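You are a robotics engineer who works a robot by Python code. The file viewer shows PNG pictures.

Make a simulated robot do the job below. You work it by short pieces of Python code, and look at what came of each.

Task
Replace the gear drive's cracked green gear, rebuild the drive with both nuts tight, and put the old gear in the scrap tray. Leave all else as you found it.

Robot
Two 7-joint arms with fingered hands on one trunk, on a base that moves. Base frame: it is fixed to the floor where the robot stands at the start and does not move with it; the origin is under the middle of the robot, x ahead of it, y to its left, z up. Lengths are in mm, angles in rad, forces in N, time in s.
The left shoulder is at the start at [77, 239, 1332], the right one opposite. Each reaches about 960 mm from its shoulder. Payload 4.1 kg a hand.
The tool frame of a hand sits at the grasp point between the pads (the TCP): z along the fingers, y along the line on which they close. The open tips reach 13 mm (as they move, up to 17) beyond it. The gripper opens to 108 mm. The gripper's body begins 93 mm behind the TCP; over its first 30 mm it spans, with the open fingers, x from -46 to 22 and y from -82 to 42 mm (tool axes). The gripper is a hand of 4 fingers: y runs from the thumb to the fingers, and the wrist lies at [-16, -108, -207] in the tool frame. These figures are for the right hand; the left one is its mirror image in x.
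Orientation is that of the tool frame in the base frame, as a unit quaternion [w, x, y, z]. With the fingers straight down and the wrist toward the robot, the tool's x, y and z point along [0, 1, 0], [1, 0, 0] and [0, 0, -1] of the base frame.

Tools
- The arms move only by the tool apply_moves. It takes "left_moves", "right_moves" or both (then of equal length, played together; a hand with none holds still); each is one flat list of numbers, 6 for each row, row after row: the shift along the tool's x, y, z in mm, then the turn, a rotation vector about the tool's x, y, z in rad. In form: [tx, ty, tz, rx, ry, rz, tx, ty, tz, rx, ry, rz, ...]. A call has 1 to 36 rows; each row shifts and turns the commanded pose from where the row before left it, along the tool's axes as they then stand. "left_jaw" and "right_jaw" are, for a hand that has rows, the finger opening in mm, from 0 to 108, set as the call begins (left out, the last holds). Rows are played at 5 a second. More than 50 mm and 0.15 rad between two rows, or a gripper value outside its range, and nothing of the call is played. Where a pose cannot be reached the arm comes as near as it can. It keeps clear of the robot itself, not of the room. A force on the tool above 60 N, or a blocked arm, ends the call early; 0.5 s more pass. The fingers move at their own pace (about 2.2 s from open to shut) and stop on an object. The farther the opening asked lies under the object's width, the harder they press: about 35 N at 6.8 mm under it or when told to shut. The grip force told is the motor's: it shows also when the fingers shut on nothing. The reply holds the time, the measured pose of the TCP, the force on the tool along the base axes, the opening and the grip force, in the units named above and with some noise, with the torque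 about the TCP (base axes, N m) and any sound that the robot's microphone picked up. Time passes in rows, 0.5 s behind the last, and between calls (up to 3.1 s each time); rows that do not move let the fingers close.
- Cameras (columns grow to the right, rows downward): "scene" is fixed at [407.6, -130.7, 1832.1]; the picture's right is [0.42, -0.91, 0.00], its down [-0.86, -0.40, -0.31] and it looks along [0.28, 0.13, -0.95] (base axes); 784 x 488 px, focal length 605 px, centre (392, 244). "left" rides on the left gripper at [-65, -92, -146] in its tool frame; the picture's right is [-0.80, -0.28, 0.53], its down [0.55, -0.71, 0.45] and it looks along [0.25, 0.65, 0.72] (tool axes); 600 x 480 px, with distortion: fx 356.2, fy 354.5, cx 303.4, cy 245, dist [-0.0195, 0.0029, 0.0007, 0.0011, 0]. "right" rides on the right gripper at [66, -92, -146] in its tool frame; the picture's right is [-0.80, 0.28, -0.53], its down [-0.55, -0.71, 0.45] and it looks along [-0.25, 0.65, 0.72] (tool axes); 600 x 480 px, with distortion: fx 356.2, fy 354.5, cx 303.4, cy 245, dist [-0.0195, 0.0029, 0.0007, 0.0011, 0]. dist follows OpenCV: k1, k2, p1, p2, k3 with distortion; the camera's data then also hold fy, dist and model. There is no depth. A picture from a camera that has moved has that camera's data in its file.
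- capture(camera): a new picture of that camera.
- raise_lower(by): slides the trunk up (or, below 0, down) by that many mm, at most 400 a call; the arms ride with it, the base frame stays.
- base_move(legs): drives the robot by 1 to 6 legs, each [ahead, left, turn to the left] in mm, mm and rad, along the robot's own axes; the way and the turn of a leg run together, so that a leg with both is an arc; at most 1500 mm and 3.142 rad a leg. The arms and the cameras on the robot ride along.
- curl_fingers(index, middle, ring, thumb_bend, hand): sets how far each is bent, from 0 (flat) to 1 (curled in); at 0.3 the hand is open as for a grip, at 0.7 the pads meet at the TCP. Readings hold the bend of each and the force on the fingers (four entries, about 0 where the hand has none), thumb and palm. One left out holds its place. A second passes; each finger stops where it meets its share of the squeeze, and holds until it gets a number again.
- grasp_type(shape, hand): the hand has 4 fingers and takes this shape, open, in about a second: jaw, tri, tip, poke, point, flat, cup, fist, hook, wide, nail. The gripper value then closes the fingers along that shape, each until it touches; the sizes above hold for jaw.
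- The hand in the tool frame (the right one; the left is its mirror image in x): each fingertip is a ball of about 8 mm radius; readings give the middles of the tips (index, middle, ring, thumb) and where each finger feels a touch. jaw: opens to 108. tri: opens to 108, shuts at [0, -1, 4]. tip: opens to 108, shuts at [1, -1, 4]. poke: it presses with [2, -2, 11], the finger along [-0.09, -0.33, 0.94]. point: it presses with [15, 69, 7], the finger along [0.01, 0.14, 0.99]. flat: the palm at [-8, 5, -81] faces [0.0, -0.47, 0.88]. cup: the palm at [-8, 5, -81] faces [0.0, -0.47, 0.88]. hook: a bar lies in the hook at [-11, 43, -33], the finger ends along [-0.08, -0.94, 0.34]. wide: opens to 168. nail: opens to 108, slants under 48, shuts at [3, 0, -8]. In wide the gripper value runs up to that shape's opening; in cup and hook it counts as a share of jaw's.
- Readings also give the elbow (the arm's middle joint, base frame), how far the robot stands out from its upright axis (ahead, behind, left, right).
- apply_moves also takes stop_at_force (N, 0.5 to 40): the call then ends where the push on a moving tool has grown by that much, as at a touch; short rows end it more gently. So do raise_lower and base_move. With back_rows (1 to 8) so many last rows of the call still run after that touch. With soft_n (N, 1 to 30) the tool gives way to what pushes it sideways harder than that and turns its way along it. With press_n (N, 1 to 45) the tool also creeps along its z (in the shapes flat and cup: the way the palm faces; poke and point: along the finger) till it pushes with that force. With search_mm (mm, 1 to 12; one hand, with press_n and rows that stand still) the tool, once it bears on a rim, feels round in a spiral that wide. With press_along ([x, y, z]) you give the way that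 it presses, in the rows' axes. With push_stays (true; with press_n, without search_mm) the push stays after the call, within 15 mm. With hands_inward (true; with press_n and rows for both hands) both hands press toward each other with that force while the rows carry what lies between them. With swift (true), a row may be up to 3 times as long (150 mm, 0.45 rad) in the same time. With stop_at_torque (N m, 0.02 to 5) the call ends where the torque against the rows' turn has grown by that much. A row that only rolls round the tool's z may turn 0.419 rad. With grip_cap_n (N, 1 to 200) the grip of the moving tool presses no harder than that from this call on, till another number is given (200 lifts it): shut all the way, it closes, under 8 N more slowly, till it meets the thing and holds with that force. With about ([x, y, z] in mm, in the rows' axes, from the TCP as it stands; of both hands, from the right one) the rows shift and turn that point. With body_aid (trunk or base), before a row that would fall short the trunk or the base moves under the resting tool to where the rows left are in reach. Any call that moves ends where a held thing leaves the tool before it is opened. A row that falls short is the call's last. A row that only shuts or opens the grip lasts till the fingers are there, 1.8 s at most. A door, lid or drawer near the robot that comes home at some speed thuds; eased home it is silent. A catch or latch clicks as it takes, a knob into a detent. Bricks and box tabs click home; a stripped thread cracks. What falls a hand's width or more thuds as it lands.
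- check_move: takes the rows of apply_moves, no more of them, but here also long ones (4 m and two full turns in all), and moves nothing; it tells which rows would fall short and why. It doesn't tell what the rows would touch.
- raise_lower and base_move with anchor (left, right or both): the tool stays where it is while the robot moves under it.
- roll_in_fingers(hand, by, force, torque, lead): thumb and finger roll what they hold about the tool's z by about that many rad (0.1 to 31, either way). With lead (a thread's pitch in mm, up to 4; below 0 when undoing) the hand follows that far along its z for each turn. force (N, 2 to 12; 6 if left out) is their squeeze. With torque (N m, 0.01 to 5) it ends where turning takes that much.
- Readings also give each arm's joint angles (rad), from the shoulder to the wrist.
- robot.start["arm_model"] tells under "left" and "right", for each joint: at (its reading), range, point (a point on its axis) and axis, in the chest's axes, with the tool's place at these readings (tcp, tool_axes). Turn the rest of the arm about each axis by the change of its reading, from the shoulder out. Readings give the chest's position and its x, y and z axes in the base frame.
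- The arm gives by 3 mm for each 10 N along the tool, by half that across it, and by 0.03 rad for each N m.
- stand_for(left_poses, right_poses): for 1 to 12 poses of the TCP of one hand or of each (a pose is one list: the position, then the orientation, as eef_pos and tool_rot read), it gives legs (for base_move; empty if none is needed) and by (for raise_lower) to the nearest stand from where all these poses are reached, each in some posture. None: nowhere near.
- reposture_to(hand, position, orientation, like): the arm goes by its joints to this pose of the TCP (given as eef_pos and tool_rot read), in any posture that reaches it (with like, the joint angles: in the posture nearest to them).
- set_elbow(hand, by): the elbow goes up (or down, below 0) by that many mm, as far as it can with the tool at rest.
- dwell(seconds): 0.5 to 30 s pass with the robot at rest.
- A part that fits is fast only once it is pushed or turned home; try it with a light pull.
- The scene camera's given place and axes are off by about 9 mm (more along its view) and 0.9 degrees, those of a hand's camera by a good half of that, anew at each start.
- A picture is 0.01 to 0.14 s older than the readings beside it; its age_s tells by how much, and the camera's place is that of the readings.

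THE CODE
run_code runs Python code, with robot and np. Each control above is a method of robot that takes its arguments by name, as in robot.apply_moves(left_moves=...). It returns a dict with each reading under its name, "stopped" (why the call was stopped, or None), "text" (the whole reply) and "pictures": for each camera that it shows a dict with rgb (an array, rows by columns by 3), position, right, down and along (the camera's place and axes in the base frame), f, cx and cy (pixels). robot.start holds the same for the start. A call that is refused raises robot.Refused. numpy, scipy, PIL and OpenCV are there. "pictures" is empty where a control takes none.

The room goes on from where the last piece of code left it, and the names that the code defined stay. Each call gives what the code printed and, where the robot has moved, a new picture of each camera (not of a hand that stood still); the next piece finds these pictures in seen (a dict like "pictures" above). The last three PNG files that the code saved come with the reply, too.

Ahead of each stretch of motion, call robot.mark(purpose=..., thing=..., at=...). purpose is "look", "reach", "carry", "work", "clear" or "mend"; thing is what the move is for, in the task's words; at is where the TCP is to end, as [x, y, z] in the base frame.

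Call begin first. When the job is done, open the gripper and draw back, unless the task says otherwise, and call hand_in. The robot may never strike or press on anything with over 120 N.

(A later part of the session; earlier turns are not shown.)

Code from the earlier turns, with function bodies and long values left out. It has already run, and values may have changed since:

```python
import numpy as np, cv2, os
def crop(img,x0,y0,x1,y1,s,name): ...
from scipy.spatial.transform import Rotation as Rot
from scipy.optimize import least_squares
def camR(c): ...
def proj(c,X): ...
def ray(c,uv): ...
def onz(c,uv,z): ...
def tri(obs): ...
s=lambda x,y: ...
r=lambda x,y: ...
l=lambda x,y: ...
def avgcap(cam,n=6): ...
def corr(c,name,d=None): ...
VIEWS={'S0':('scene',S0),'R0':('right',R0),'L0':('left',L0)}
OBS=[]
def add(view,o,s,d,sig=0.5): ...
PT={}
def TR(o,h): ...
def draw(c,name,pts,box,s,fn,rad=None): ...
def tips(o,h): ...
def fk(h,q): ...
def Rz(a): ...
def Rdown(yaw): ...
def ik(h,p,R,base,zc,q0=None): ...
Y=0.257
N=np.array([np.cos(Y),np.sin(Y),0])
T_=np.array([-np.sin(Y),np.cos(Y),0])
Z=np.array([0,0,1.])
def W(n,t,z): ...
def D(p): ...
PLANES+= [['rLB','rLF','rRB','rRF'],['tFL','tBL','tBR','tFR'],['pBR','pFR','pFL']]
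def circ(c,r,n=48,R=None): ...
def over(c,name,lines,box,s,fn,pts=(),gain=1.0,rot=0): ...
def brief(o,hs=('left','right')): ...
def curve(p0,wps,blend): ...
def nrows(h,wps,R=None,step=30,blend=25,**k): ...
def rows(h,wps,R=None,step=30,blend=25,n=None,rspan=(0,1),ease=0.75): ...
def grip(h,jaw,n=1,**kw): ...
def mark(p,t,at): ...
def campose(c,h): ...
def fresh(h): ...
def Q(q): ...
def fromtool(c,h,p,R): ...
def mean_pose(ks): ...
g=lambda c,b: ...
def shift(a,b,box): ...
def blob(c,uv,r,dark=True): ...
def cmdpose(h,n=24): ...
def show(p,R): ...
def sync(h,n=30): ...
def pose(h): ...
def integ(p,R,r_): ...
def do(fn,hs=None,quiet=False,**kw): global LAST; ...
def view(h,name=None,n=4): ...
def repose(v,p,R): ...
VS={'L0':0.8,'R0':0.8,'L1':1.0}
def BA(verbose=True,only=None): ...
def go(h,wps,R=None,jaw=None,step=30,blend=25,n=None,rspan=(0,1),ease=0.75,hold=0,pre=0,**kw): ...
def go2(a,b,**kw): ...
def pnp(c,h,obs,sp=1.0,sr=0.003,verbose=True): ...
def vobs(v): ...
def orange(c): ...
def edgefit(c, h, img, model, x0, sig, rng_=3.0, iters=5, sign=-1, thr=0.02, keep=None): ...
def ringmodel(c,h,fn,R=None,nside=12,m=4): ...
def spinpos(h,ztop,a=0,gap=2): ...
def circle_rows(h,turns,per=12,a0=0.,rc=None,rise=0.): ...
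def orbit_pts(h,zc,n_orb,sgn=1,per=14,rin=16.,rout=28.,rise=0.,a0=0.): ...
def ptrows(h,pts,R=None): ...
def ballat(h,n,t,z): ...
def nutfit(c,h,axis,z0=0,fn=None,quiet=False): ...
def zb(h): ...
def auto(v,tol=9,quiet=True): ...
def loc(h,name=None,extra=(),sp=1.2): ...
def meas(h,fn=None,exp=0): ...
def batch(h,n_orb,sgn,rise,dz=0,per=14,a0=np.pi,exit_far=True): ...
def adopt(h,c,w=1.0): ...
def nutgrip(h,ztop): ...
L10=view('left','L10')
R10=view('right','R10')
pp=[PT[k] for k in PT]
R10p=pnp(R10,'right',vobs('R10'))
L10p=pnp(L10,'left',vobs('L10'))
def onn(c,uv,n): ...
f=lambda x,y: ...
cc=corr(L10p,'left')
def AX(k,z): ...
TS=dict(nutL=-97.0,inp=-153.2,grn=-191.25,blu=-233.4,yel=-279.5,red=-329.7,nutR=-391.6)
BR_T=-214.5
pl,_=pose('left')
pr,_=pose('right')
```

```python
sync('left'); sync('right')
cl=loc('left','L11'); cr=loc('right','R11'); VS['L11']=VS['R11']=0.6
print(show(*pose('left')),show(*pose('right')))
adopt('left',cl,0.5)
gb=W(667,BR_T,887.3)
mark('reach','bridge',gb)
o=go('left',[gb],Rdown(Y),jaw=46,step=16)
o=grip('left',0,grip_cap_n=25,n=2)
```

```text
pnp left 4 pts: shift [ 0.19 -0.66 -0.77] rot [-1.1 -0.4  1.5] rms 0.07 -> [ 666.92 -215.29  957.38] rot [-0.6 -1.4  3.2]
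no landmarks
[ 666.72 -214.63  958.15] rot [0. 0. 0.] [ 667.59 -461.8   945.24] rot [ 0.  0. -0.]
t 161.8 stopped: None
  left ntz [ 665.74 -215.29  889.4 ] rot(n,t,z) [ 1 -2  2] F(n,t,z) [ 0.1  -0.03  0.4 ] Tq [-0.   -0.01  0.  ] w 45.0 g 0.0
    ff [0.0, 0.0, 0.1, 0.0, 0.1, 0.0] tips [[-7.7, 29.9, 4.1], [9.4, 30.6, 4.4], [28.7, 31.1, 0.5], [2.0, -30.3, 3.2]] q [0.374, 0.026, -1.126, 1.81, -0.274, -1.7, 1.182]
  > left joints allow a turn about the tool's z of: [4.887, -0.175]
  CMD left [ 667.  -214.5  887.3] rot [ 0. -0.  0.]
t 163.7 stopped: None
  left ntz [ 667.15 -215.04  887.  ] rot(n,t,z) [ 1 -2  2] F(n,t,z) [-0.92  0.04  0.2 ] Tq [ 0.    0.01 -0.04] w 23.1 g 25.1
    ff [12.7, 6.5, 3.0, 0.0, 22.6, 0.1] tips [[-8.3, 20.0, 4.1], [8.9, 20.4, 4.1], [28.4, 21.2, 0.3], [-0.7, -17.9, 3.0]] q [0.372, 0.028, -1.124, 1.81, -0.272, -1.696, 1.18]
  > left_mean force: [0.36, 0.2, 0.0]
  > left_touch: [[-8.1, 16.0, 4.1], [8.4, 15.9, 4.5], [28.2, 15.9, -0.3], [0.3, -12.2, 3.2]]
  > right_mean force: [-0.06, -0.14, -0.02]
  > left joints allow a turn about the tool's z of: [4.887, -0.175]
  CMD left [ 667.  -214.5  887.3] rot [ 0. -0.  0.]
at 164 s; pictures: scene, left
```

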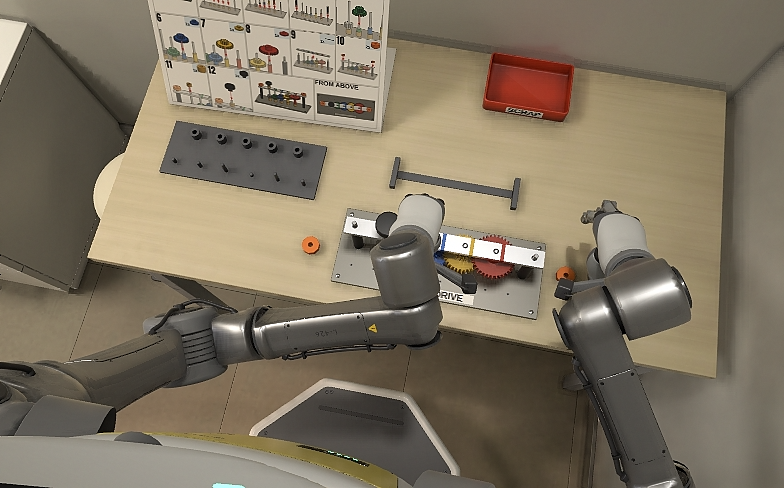

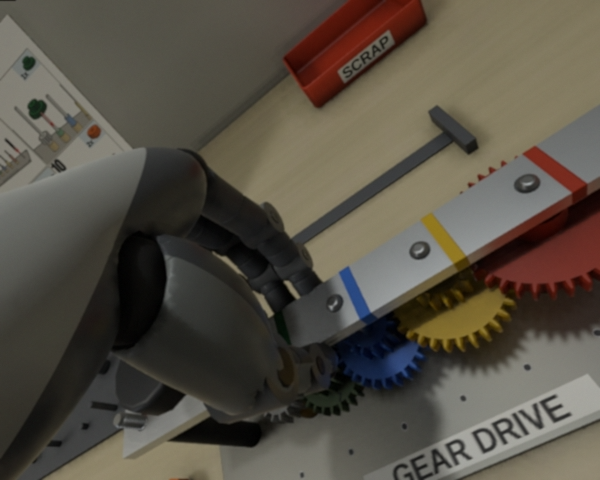

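```python
sync('left'); BR0=loc('left','L12'); VS['L12']=0.5; BRPOSE=pose('left'); print(show(*BRPOSE))
RB0=view('right'); SB0,_,_=avgcap('scene')
p,_=pose('left')
mark('work','bridge',p+42*Z)
o=go('left',[p+42*Z],n=9,ease=0.5,hold=2,stop_at_force=12)
```

```text
pnp left 1 pts: shift [-0.13 -0.22 -0.09] rot [-0.1  0.1  0.1] rms 0.01 -> [ 666.78 -214.29  887.45] rot [ 0.5 -0.7  1.1]
[ 666.91 -214.07  887.54] rot [ 0. -0.  0.]
t 166.1 stopped: stopped in row 9 (left hand): the force on the tool changed by as much as was asked; the commanded pose now lies on the row's line, as far along as the tool got
  left ntz [ 667.36 -212.3   918.4 ] rot(n,t,z) [ 4  5 10] F(n,t,z) [-0.51  5.92 -2.7 ] Tq [ 0.01 -0.02  0.  ] w 21.7 g 24.6
    ff [13.3, 7.4, 2.0, 0.1, 22.4, 0.0] tips [[-8.8, 19.4, 4.4], [10.0, 20.2, 3.8], [28.9, 16.8, 0.0], [-0.7, -17.9, 3.0]] q [0.393, 0.002, -1.093, 1.864, -0.265, -1.78, 1.136]
  > left_touch: [[-9.3, 15.5, 4.4], [9.4, 16.5, 4.3], [30.9, 16.0, 8.4], [-0.3, -11.8, 2.7]]
  > left joints allow a turn about the tool's z of: [4.887, -0.175]
  > stopped in row 9 (left hand): the force on the tool changed by as much as was asked; the commanded pose now lies on the row's line, as far along as the tool got
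  CMD left [ 667.22 -214.36  919.17] rot [ 0. -0.  0.]
at 166 s; pictures: scene, left
```

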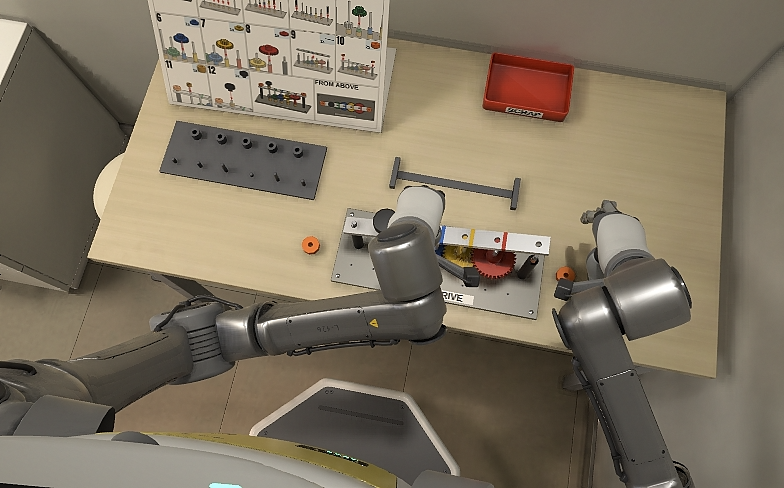

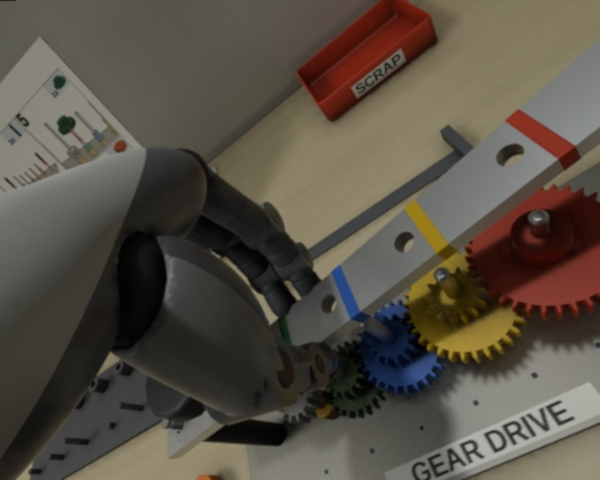

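```python
cl=loc('left'); cr=view('right'); cs,_,_=avgcap('scene')
over(cl,'left',[],(130,300,420,480),4.2,'a.png',gain=1.7,pts=[PT['nutL']])
over(cl,'left',[],(270,30,600,400),3,'b.png',gain=1.5,pts=[PT[k] for k in('blu','yel','red')])
over(cr,'right',[],(0,100,300,400),3.4,'c.png',gain=1.0,pts=[PT['nutR'],PT['red']])
```

```text
pnp left 2 pts: shift [-0.88  1.63 -0.15] rot [0.8 0.6 0.6] rms 0.15 -> [ 666.33 -212.73  919.02] rot [3.1 2.7 3.6]
at 166 s; pictures: a.png, b.png, c.png
```

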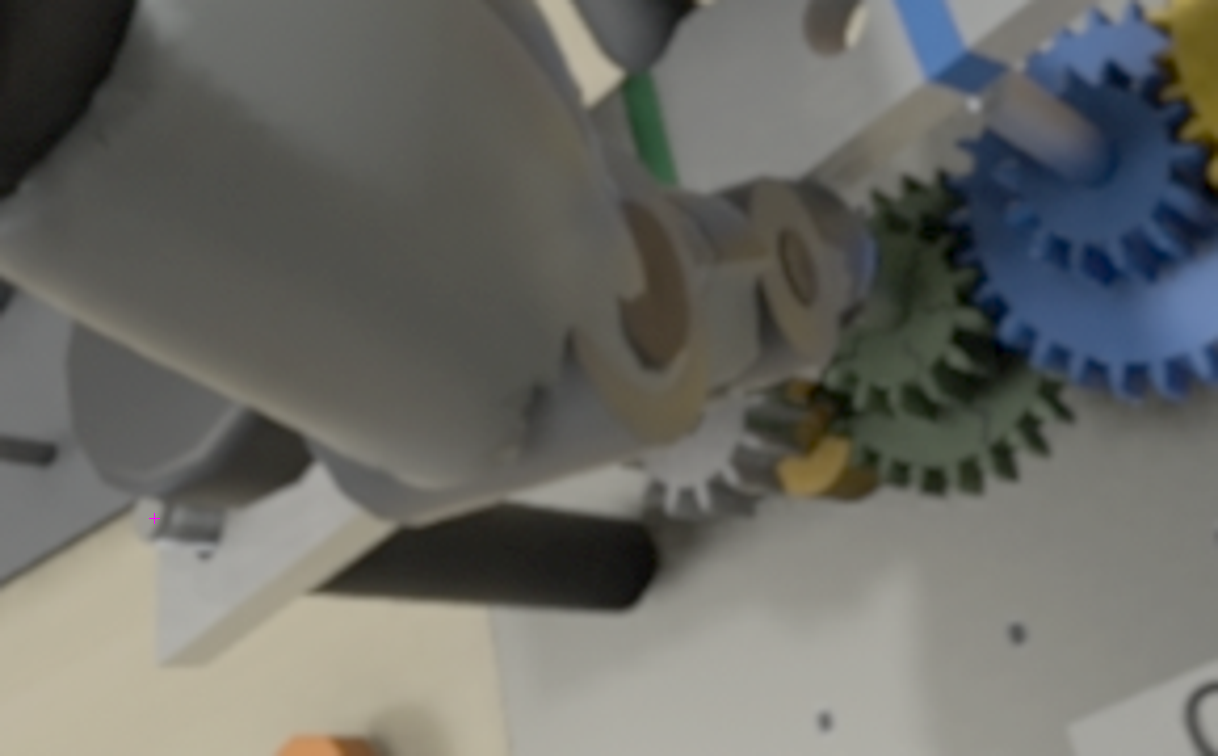

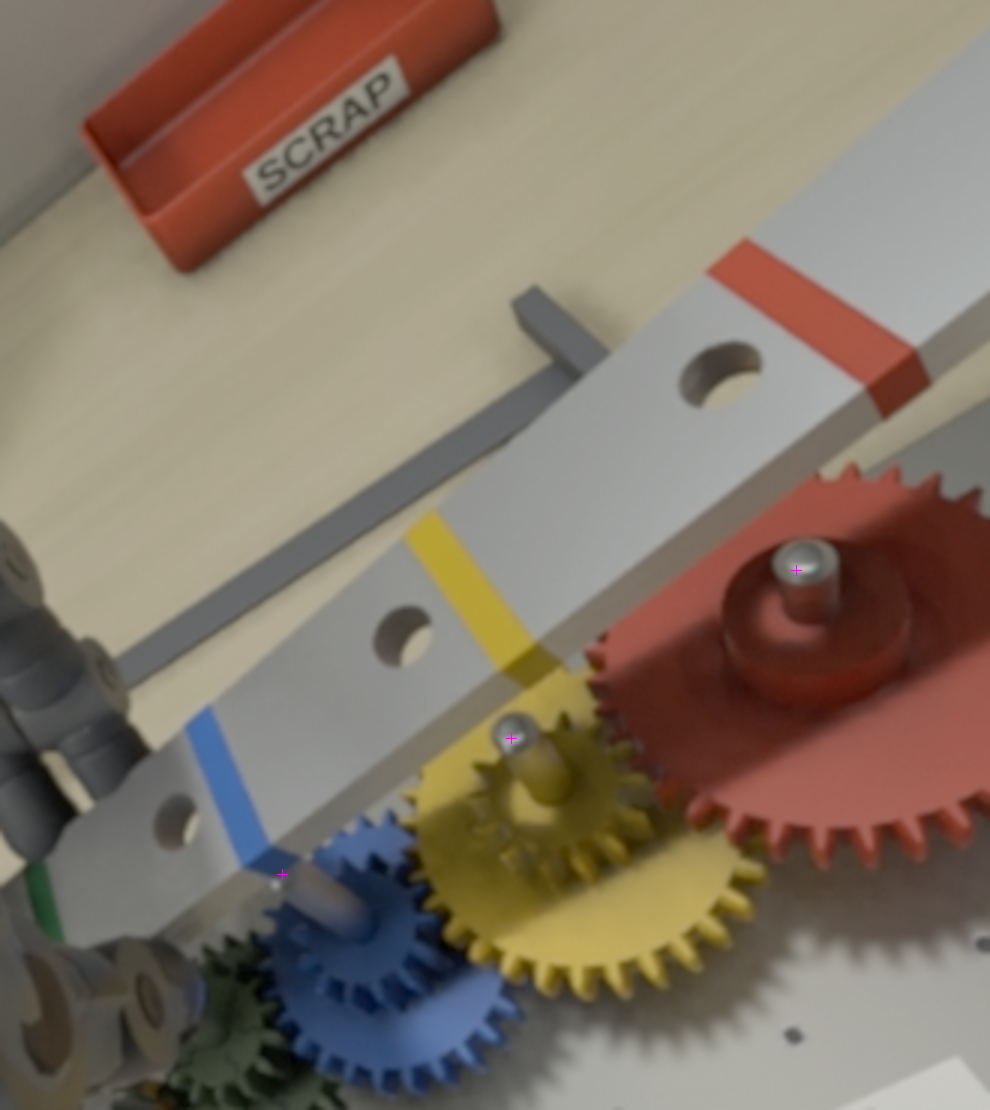

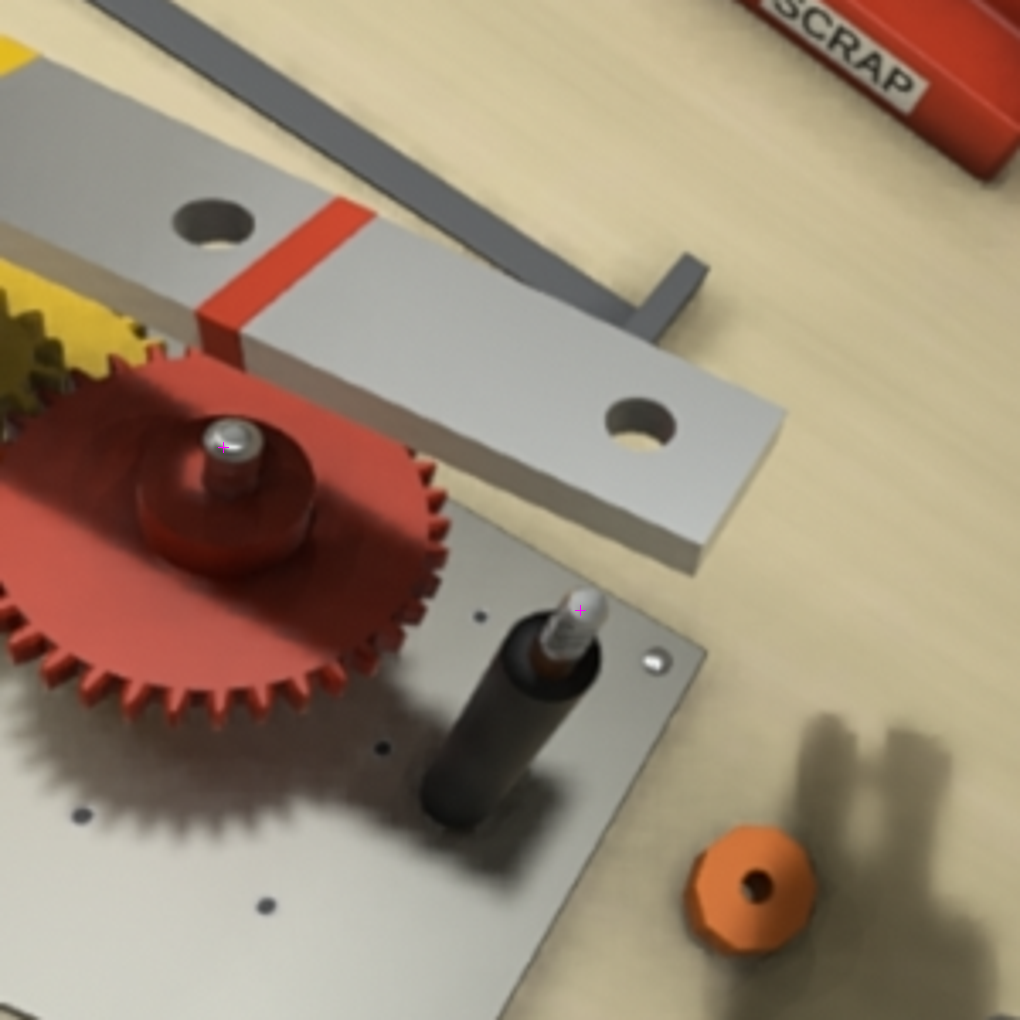

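```python
ZB=888.7
def BP(t,n=0,z=0): return np.array([n,t+244.3,z])   # bridge frame: n,t,z about its top middle
BO=W(667,-244.3,ZB); BM=np.c_[N,T_,Z]
def bworld(x,Pb):
    return BO+(BM@(np.array(x[:3])+Rot.from_rotvec(x[3:]).apply(np.atleast_2d(Pb))).T).T
def bfit(obs,x0=None,sig=(20,20,40,.3,.1,.1)):
    x0=np.zeros(6) if x0 is None else np.array(x0,float)
    f=lambda x:np.r_[np.concatenate([(proj(c,bworld(x,Pb))[0]-uv)/.5 for c,Pb,uv in obs]),(x-x0)/np.array(sig)]
    s_=least_squares(f,x0,x_scale=[1,1,1,.01,.01,.01],loss='soft_l1'); print('bridge',s_.x[:3],(s_.x[3:]*1000).round(1),'rms %.2f'%(0.5*np.sqrt((s_.fun[:-6]**2).mean()))); return s_.x
g3=lambda x,y:np.array([x/3.4,100+y/3.4]); g2=lambda x,y:np.array([270+x/3,30+y/3]); g1=lambda x,y:np.array([130+x/4.2,300+y/4.2])
crp=pnp(cr,'right',[(PT['h8'],g3(266,906),.4),(PT['h7'],g3(81,816),.4),(PT['g8'],g3(382,748),.4),(PT['k8'],g3(480,617),.4),(PT['scBR'],g3(656,660),.5),(PT['cBR'],g3(707,651),.5),(PT['nutR'],g3(586,604),.6)])
cR=corr(crp,'right'); cL=corr(cl,'left')
obs=[(cR,BP(TS['red']),g3(214,224)),(cR,BP(TS['nutR']),g3(641,424)),(cR,BP(-407.6,14),g3(786,412)),(cR,BP(-407.6,-14),g3(702,543)),(cR,BP(-407.6,-14,-8),g3(694,576)),
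 (cL,BP(TS['red']),g2(721,375)),(cL,BP(TS['yel']),g2(403,637)),(cL,BP(TS['blu']),g2(176,822)),(cL,BP(-81,-14),g1(160,665))]
xb=bfit(obs)
for k in TS: print(k,D(bworld(xb,BP(TS[k]))[0]))
hole=bworld(xb,BP(TS['inp'],0,-4))[0]
L=[]
for tilt in(0,0.1,0.2):
    Rt=Rot.from_rotvec(-tilt*N).as_matrix(); ax=Rt@Z
    L+= [np.r_[circ(hole+ax*(829-884.7),16,R=Rt)]]
over(cl,'left',L+[circ(AX('inp',806),10),circ(AX('inp',806),4.3)],(250,360,380,450),9,'a.png',gain=1.7)
L=[circ(hole+Rot.from_rotvec(-tilt*N).as_matrix()@Z*(930.8-884.7),19,R=Rot.from_rotvec(-tilt*N).as_matrix()) for tilt in(0,0.1,0.2)]
over(cl,'left',L,(120,350,250,470),8,'b.png',gain=1.7)
over(cs,'scene',L,(330,180,480,290),8,'c.png',gain=1.2)
```

```text
pnp right 7 pts: shift [-1.29  0.14 -0.3 ] rot [-0.6  0.2 -1.2] rms 0.22 -> [ 666.3  -461.66  944.94] rot [-1.9  0.6 -1.2]
bridge [ 0.45  3.59 36.22] [-222.   114.6  -12.4] rms 0.93
nutL [667.4  -97.03 892.45]
inp [ 667.42 -151.85  904.84]
grn [ 667.43 -188.96  913.22]
blu [ 667.45 -230.08  922.51]
yel [ 667.47 -275.04  932.67]
red [ 667.48 -324.01  943.74]
nutR [ 667.51 -384.39  957.38]
at 166 s; pictures: a.png, b.png, c.png
```

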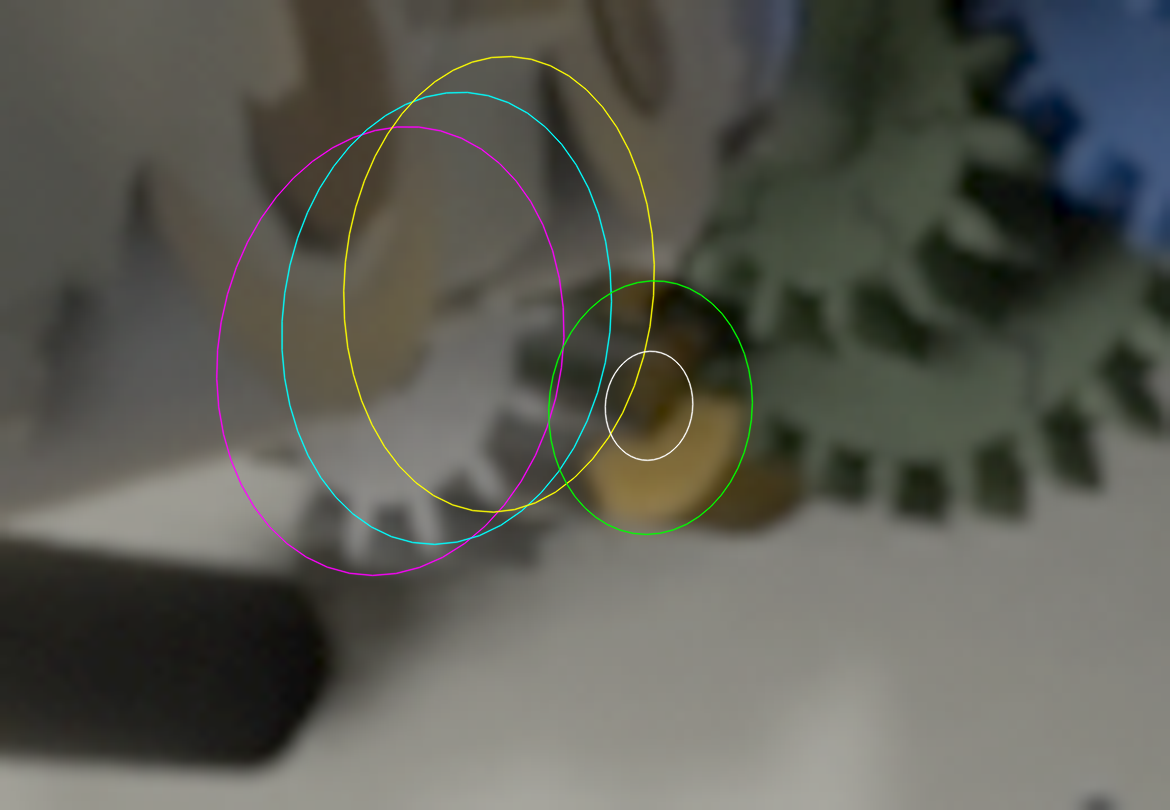

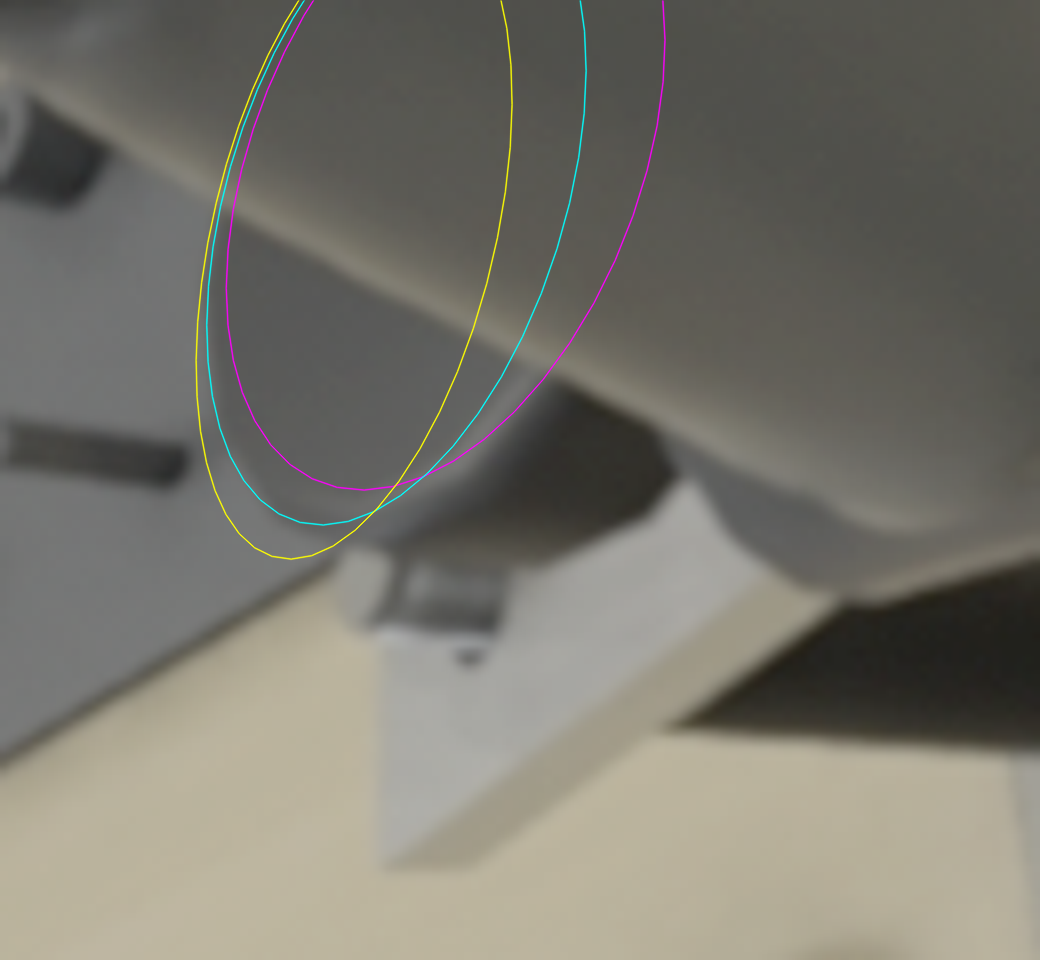

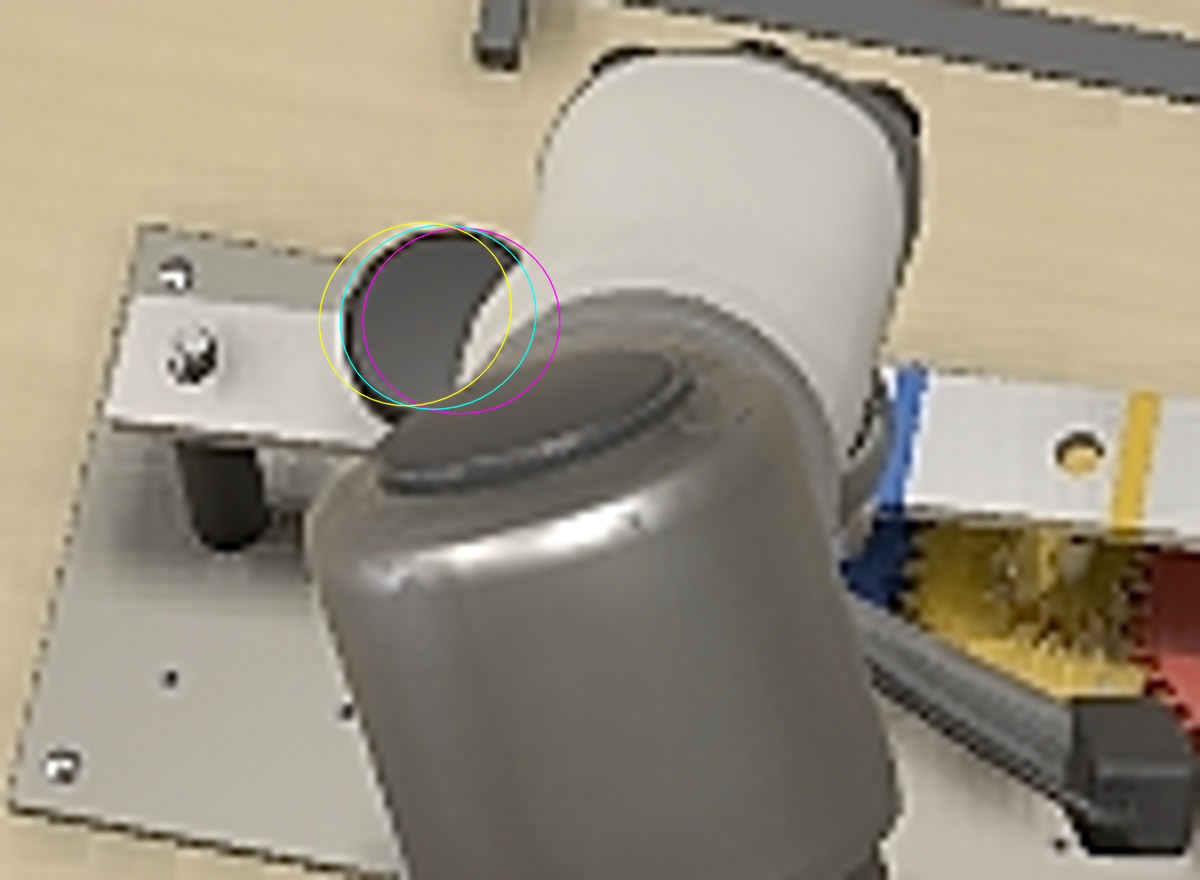

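```python
o=do('dwell',seconds=3,hs=['left'])
cl2=view('left'); cr2=view('right')
print('shift of the far end in the right view',shift(cr,cr2,(170,205,240,270)),'left view',shift(cl,cl2,(480,100,590,180)), 'background',shift(cl,cl2,(400,400,590,470)))
```

```text
t 169.1 stopped: None
  left ntz [ 667.45 -212.74  918.5 ] rot(n,t,z) [ 4  5 10] F(n,t,z) [-0.04  8.49 -4.5 ] Tq [-0.05  0.03 -0.02] w 20.9 g 25.0
    ff [12.6, 6.7, 3.0, 0.1, 21.8, 0.1] tips [[-7.6, 20.7, 4.2], [10.0, 20.0, 4.1], [27.3, 17.4, 0.6], [1.2, -18.7, 2.9]] q [0.393, 0.0, -1.093, 1.862, -0.267, -1.782, 1.136]
  > left_mean force: [-1.78, 7.89, -3.73]
  > left_touch: [[-7.5, 15.3, 3.5], [10.2, 15.1, 4.1], [29.2, 14.9, 8.3], [1.6, -13.1, 2.7]]
  > right_mean force: [0.02, -0.11, -0.11]
  CMD left [ 667.22 -214.36  919.17] rot [ 0. -0.  0.]
shift of the far end in the right view [-0.58  1.68] left view [0.55 2.16] background [-0.09  0.96]
at 169 s; pictures: scene
```

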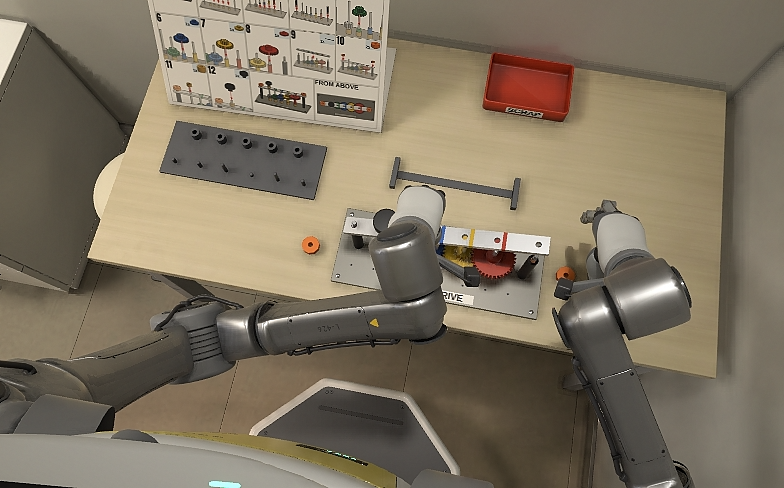

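```python
def bT(x): # world rotation and origin of the bridge frame
    return BM@Rot.from_rotvec(x[3:]).as_matrix()@BM.T, BO+BM@np.array(x[:3])
def tilt_path(xb,hp,hR,fr,dz_end=0.5):
    Rb,ob=bT(xb); piv=bworld(xb,BP(TS['nutL'],0,-4))[0]; piv0=AX('nutL',ZB-4+dz_end); rv=Rot.from_matrix(Rb).as_rotvec(); out=[]
    for u in fr:
        Ru=Rot.from_rotvec(rv*(1-u)).as_matrix()@Rb.T; out.append((piv+(piv0-piv)*u+Ru@(hp-piv),Ru@hR))
    return out
def poserows(h,poses):
    p,R=pose(h); out=[]
    for q,Rq in poses:
        out+=list(R.T@(q-p))+list(Rot.from_matrix(R.T@Rq).as_rotvec()); p,R=q,Rq
    return [float(x) for x in out]
xb2=xb.copy(); xb2[4]=0.10
hp=W(666.8,-212.7,918.9); hR=cl['tR']
path=tilt_path(xb2,hp,hR,np.linspace(0,1,11))
for q in path[::5]: print(show(*q))
print(robot.check_move(left_moves=poserows('left',path))['text'])
```

```text
[ 666.8 -212.7  918.9] rot [3.1 2.7 3.6]
[ 666.21 -214.9   904.28] rot [114.  -47.5  10. ]
[ 666.28 -215.65  889.43] rot [224.9 -97.7  16.5]
every row is in reach
left fingertips at the last pose, as now bent (base frame): [[720.0, -41.0, 886.0], [715.0, -24.0, 890.0], [708.0, -10.0, 897.0], [681.0, -42.0, 885.0]]
at 169 s; pictures: scene
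```

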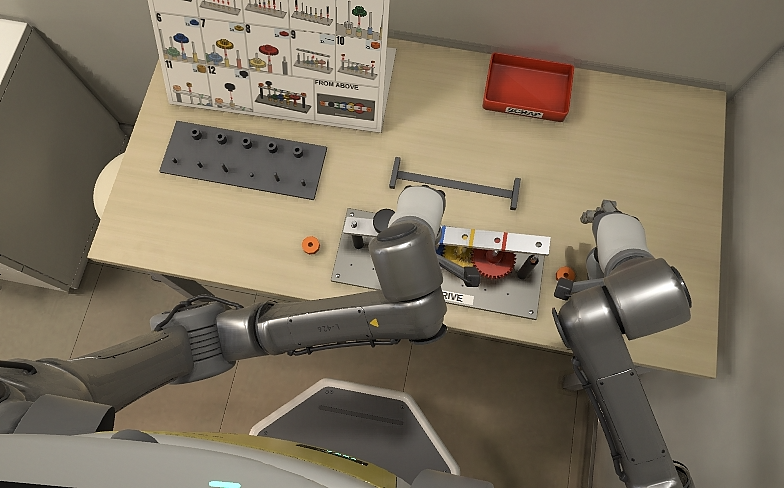

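```python
path=tilt_path(xb2,hp,hR,[0.03,0.1,0.2,0.31,0.42,0.5,0.55])
mark('mend','bridge',path[-1][0])
o=do('apply_moves',left_moves=poserows('left',path)+[0.]*12)
cl=loc('left'); cr=view('right')
xe=xb2*0.45
def bridge_lines(x):
    L=[bworld(x,[BP(-81,-14),BP(-407.6,-14),BP(-407.6,14),BP(-81,14),BP(-81,-14)])]
    for k in TS: L.append(bworld(x,circ(BP(TS[k]),4.5)))
    return L
over(cl,'left',[],(130,300,420,480),4.2,'a.png',gain=1.7,pts=[PT['nutL']])
over(cl,'left',bridge_lines(xe),(270,60,600,400),3,'b.png',gain=1.5)
over(cr,'right',bridge_lines(xe),(0,100,300,400),3.4,'c.png',gain=1.0)
```

```text
t 171.4 stopped: None
  left ntz [ 666.29 -215.95  901.9 ] rot(n,t,z) [127 -54   9] F(n,t,z) [ 0.89  1.42 -2.3 ] Tq [-0.04 -0.01 -0.1 ] w 20.9 g 25.2
    ff [12.0, 7.1, 3.6, 0.0, 21.9, 0.1] tips [[-7.6, 20.7, 4.2], [10.0, 20.0, 4.1], [27.6, 16.7, -1.3], [1.2, -18.7, 2.9]] q [0.414, -0.016, -1.173, 1.77, -0.351, -1.806, 1.15]
  > left_mean force: [0.7, 0.96, -1.73]
  > left_touch: [[-7.7, 15.0, 4.2], [10.1, 14.1, 3.9], [28.8, 15.4, 7.8], [0.0, -13.4, 2.9]]
  > right_mean force: [-0.17, 0.34, -0.23]
  > left joints allow a turn about the tool's z of: [4.887, -0.175]
  CMD left [ 666.19 -215.04  902.8 ] rot [125.1 -52.5  10.7]
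pnp left 4 pts: shift [-0.41 -0.17 -0.23] rot [ 0.4  0.2 -0.2] rms 0.11 -> [ 665.77 -215.22  902.57] rot [126.5 -53.8   9.8]
at 171 s; pictures: scene, left, a.png, b.png, c.png
```

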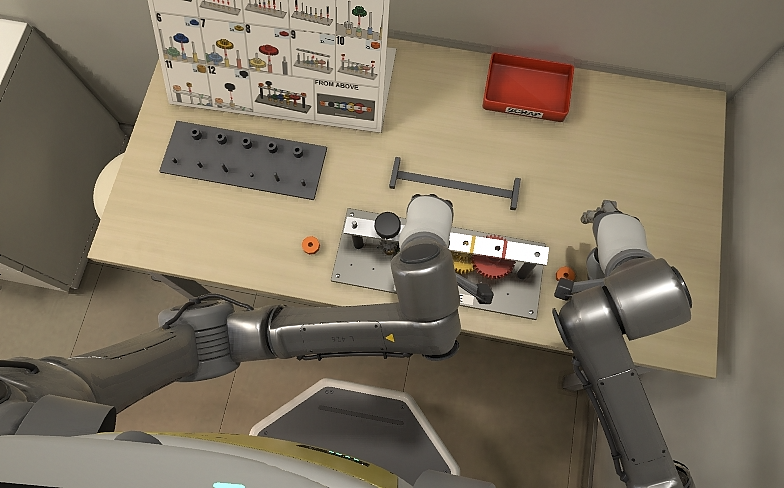

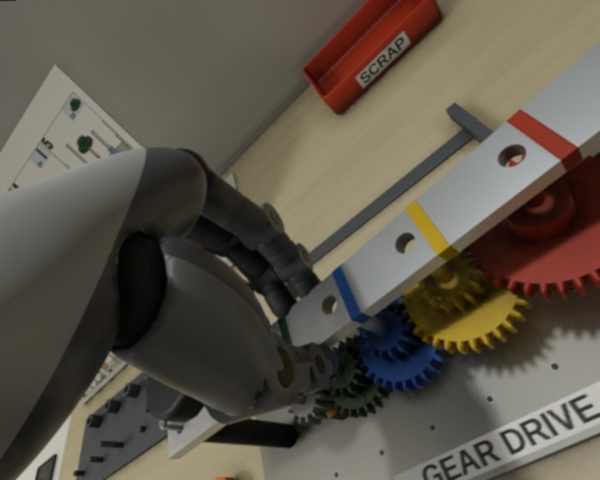

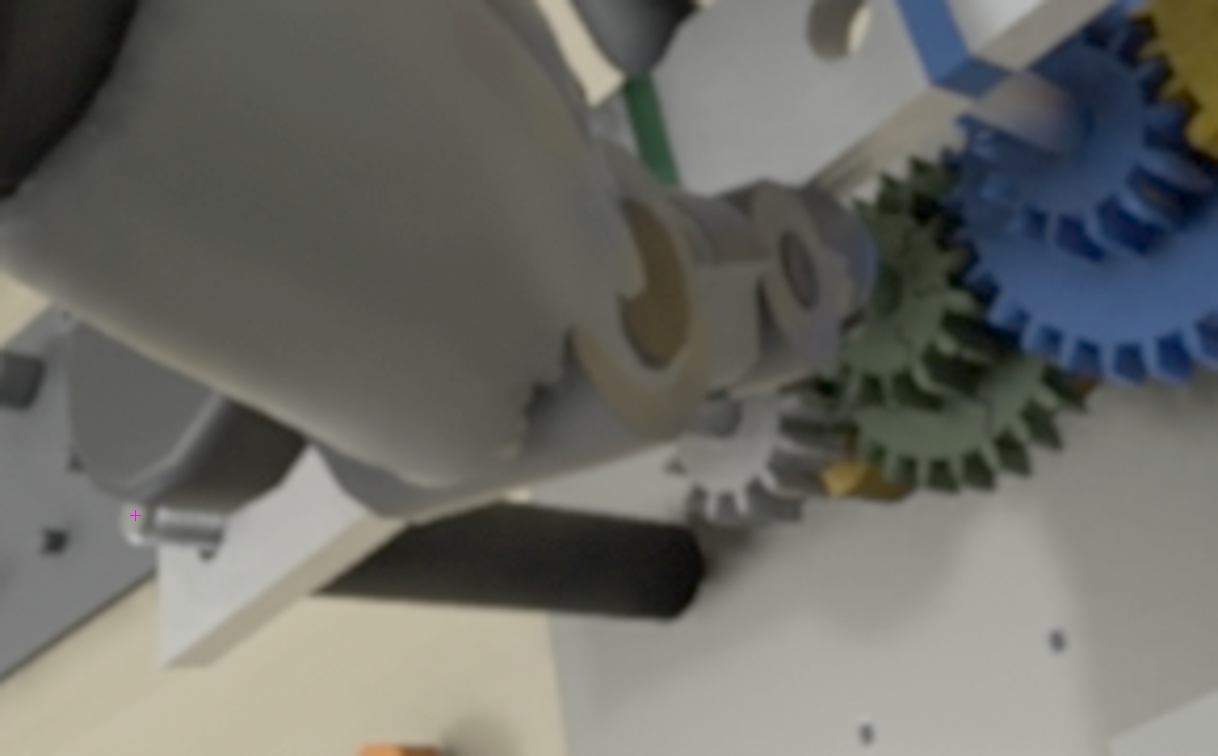

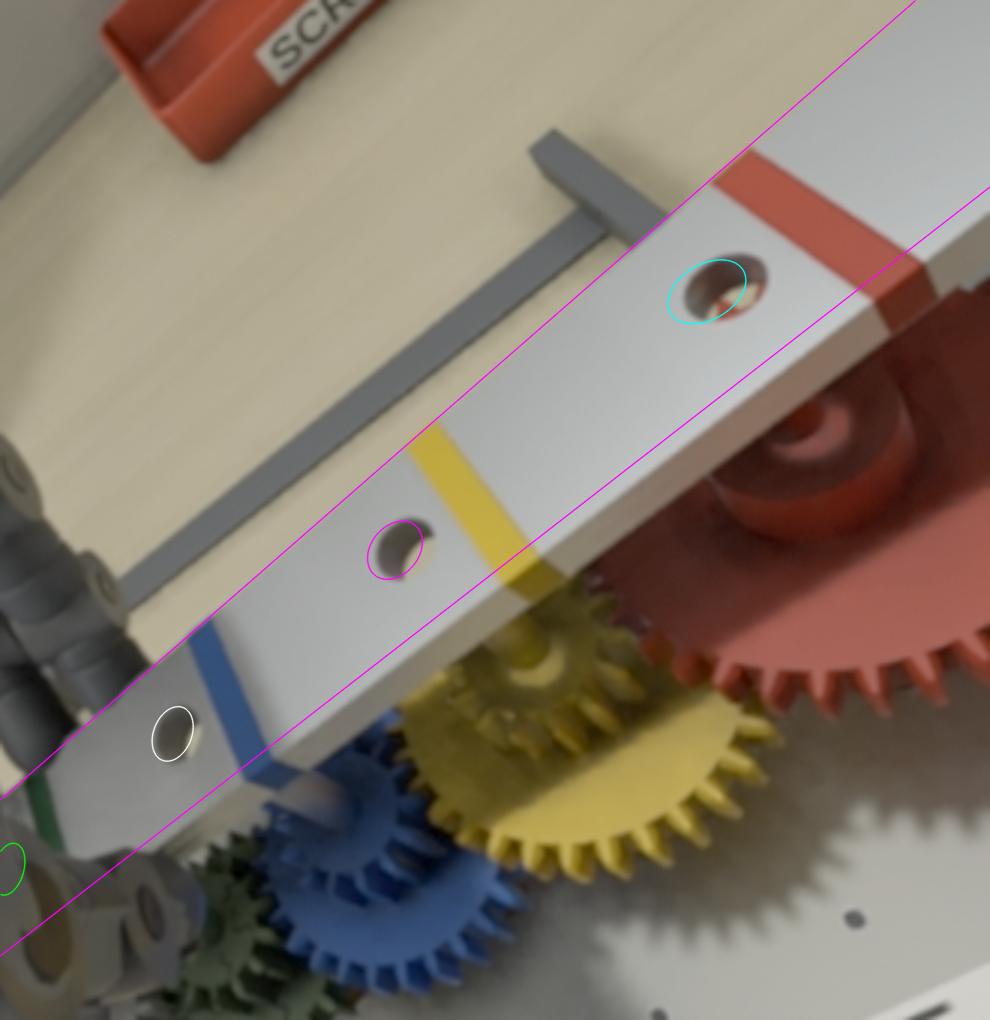

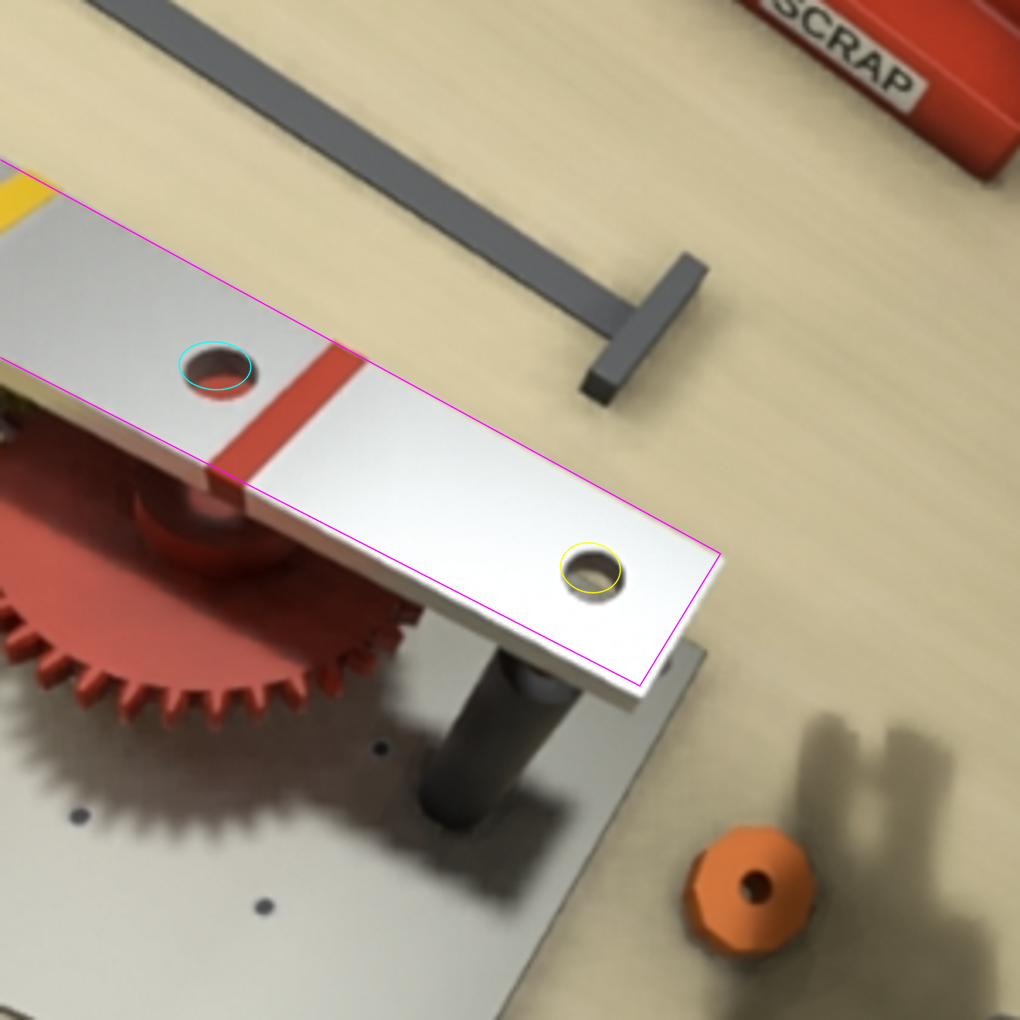

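```python
g2=lambda x,y:np.array([270+x/3,60+y/3])
crp=pnp(cr,'right',[(PT['h8'],g3(264,907),.4),(PT['h7'],g3(79,816),.4),(PT['g8'],g3(381,748),.4),(PT['cBR'],g3(707,651),.5),(PT['rRB'],g3(699,259),.7),(PT['sTR'],g3(929,83),.7)])
cR=corr(crp,'right'); cL=corr(cl,'left')
obs=[(cR,BP(TS['red']),g3(221,374)),(cR,BP(TS['nutR']),g3(594,577)),(cR,BP(-407.6,14),g3(723,557)),(cR,BP(-407.6,-14),g3(641,697)),
 (cL,BP(TS['red']),g2(726,287)),(cL,BP(TS['yel']),g2(406,549)),(cL,BP(TS['blu']),g2(179,734)),(cL,BP(-81,-14),g1(166,664))]
xb=bfit(obs,xe)
for c,Pb,uv in obs: print((proj(c,bworld(xb,Pb))[0]-uv).round(1),end=' ')
print()
for k in TS: print(k,D(bworld(xb,BP(TS[k]))[0])-D(AX(k,ZB)),'underside',D(bworld(xb,BP(TS[k],0,-8))[0])-D(AX(k,ZB)))
print('two-view red hole',D(tri([(cR,g3(221,374)),(cL,g2(726,287))])[0]),tri([(cR,g3(221,374)),(cL,g2(726,287))])[1])
```

```text
pnp right 6 pts: shift [-0.96 -0.14 -0.27] rot [-0.4 -0.2  0. ] rms 0.28 -> [ 666.63 -461.94  944.96] rot [-1.4  0.5  0.1]
bridge [-1.13  0.15 16.86] [-98.  -33.2  -7.1] rms 0.50
[-0.3 -0.7] [ 0.4 -0.2] [1.3 0.7] [0.5 0.4] [-0.2  0.8] [-0.   0.2] [ 0.1 -0. ] [-0.1 -0.1] 
nutL [ 0.15 -0.56  2.47] underside [ 0.42 -1.34 -5.49]
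inp [-0.34 -0.28  7.96] underside [-0.07 -1.07  0.  ]
grn [-0.67 -0.1  11.68] underside [-0.4  -0.88  3.72]
blu [-1.03  0.1  15.79] underside [-0.77 -0.68  7.84]
yel [-1.43  0.32 20.3 ] underside [-1.17 -0.46 12.34]
red [-1.87  0.57 25.2 ] underside [-1.61 -0.22 17.25]
nutR [-2.41  0.86 31.25] underside [-2.15  0.08 23.29]
two-view red hole [ 665.03 -329.4   914.01] [array([ 0.1, -0.4]), array([0.5, 0.3])]
at 171 s; pictures: none, as the robot has not moved
```

```python
def hand_for(xb,hp,hR,xt):
    Rb,ob=bT(xb); Rt,ot=bT(xt); return ot+Rt@Rb.T@(hp-ob),Rt@Rb.T@hR
def x_about_left(pitch,dz,dt=0):
    x=np.array([0,0,0,pitch,0,0.]); piv=bworld(x,BP(TS['nutL'],0,-4))[0]; x[:3]=D(AX('nutL',ZB-4+dz)-piv)+[0,dt,0]; return x
adopt('left',cl,0.6)
xs=[x_about_left(a,dz,-0.3) for a,dz in[(-0.095,2.2),(-0.08,2),(-0.06,1.6),(-0.04,1.2),(-0.02,0.8),(0,0.3),(0,-0.5)]]
path=[hand_for(xb,cl['tp'],cl['tR'],x) for x in xs]
mark('mend','bridge',path[-1][0])
o=do('apply_moves',left_moves=poserows('left',path)+[0.]*6,stop_at_force=6)
cl=loc('left'); cr=view('right')
over(cl,'left',[],(130,300,420,480),4.2,'a.png',gain=1.7,pts=[PT['nutL']])
over(cl,'left',bridge_lines(np.zeros(6)),(270,60,600,400),3,'b.png',gain=1.5)
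over(cr,'right',bridge_lines(np.zeros(6)),(0,100,300,400),3.4,'c.png',gain=1.0)
```

```text
t 173.5 stopped: None
  left ntz [ 667.54 -215.14  888.2 ] rot(n,t,z) [224 -25  10] F(n,t,z) [ 0.29 -0.08  0.  ] Tq [-0.03 -0.   -0.05] w 20.7 g 25.2
    ff [12.4, 7.5, 3.5, 0.0, 22.9, 0.1] tips [[-7.6, 20.7, 4.2], [8.5, 20.3, 4.6], [27.6, 16.7, -1.3], [1.2, -18.7, 2.9]] q [0.487, -0.021, -1.227, 1.693, -0.276, -1.868, 1.187]
  > left_touch: [[-7.9, 15.5, 3.5], [8.7, 15.2, 4.0], [28.4, 15.4, 6.5], [0.4, -12.6, 3.4]]
  > left joints allow a turn about the tool's z of: [4.712, -0.175]
  CMD left [ 666.41 -215.56  888.24] rot [224.8 -20.6  12.1]
pnp left 5 pts: shift [ 0.67 -0.21 -0.5 ] rot [-0.7 -0.5 -1.6] rms 0.08 -> [ 667.08 -215.77  887.75] rot [223.5 -23.1   9.8]
at 173 s; pictures: scene, left, a.png, b.png, c.png
```

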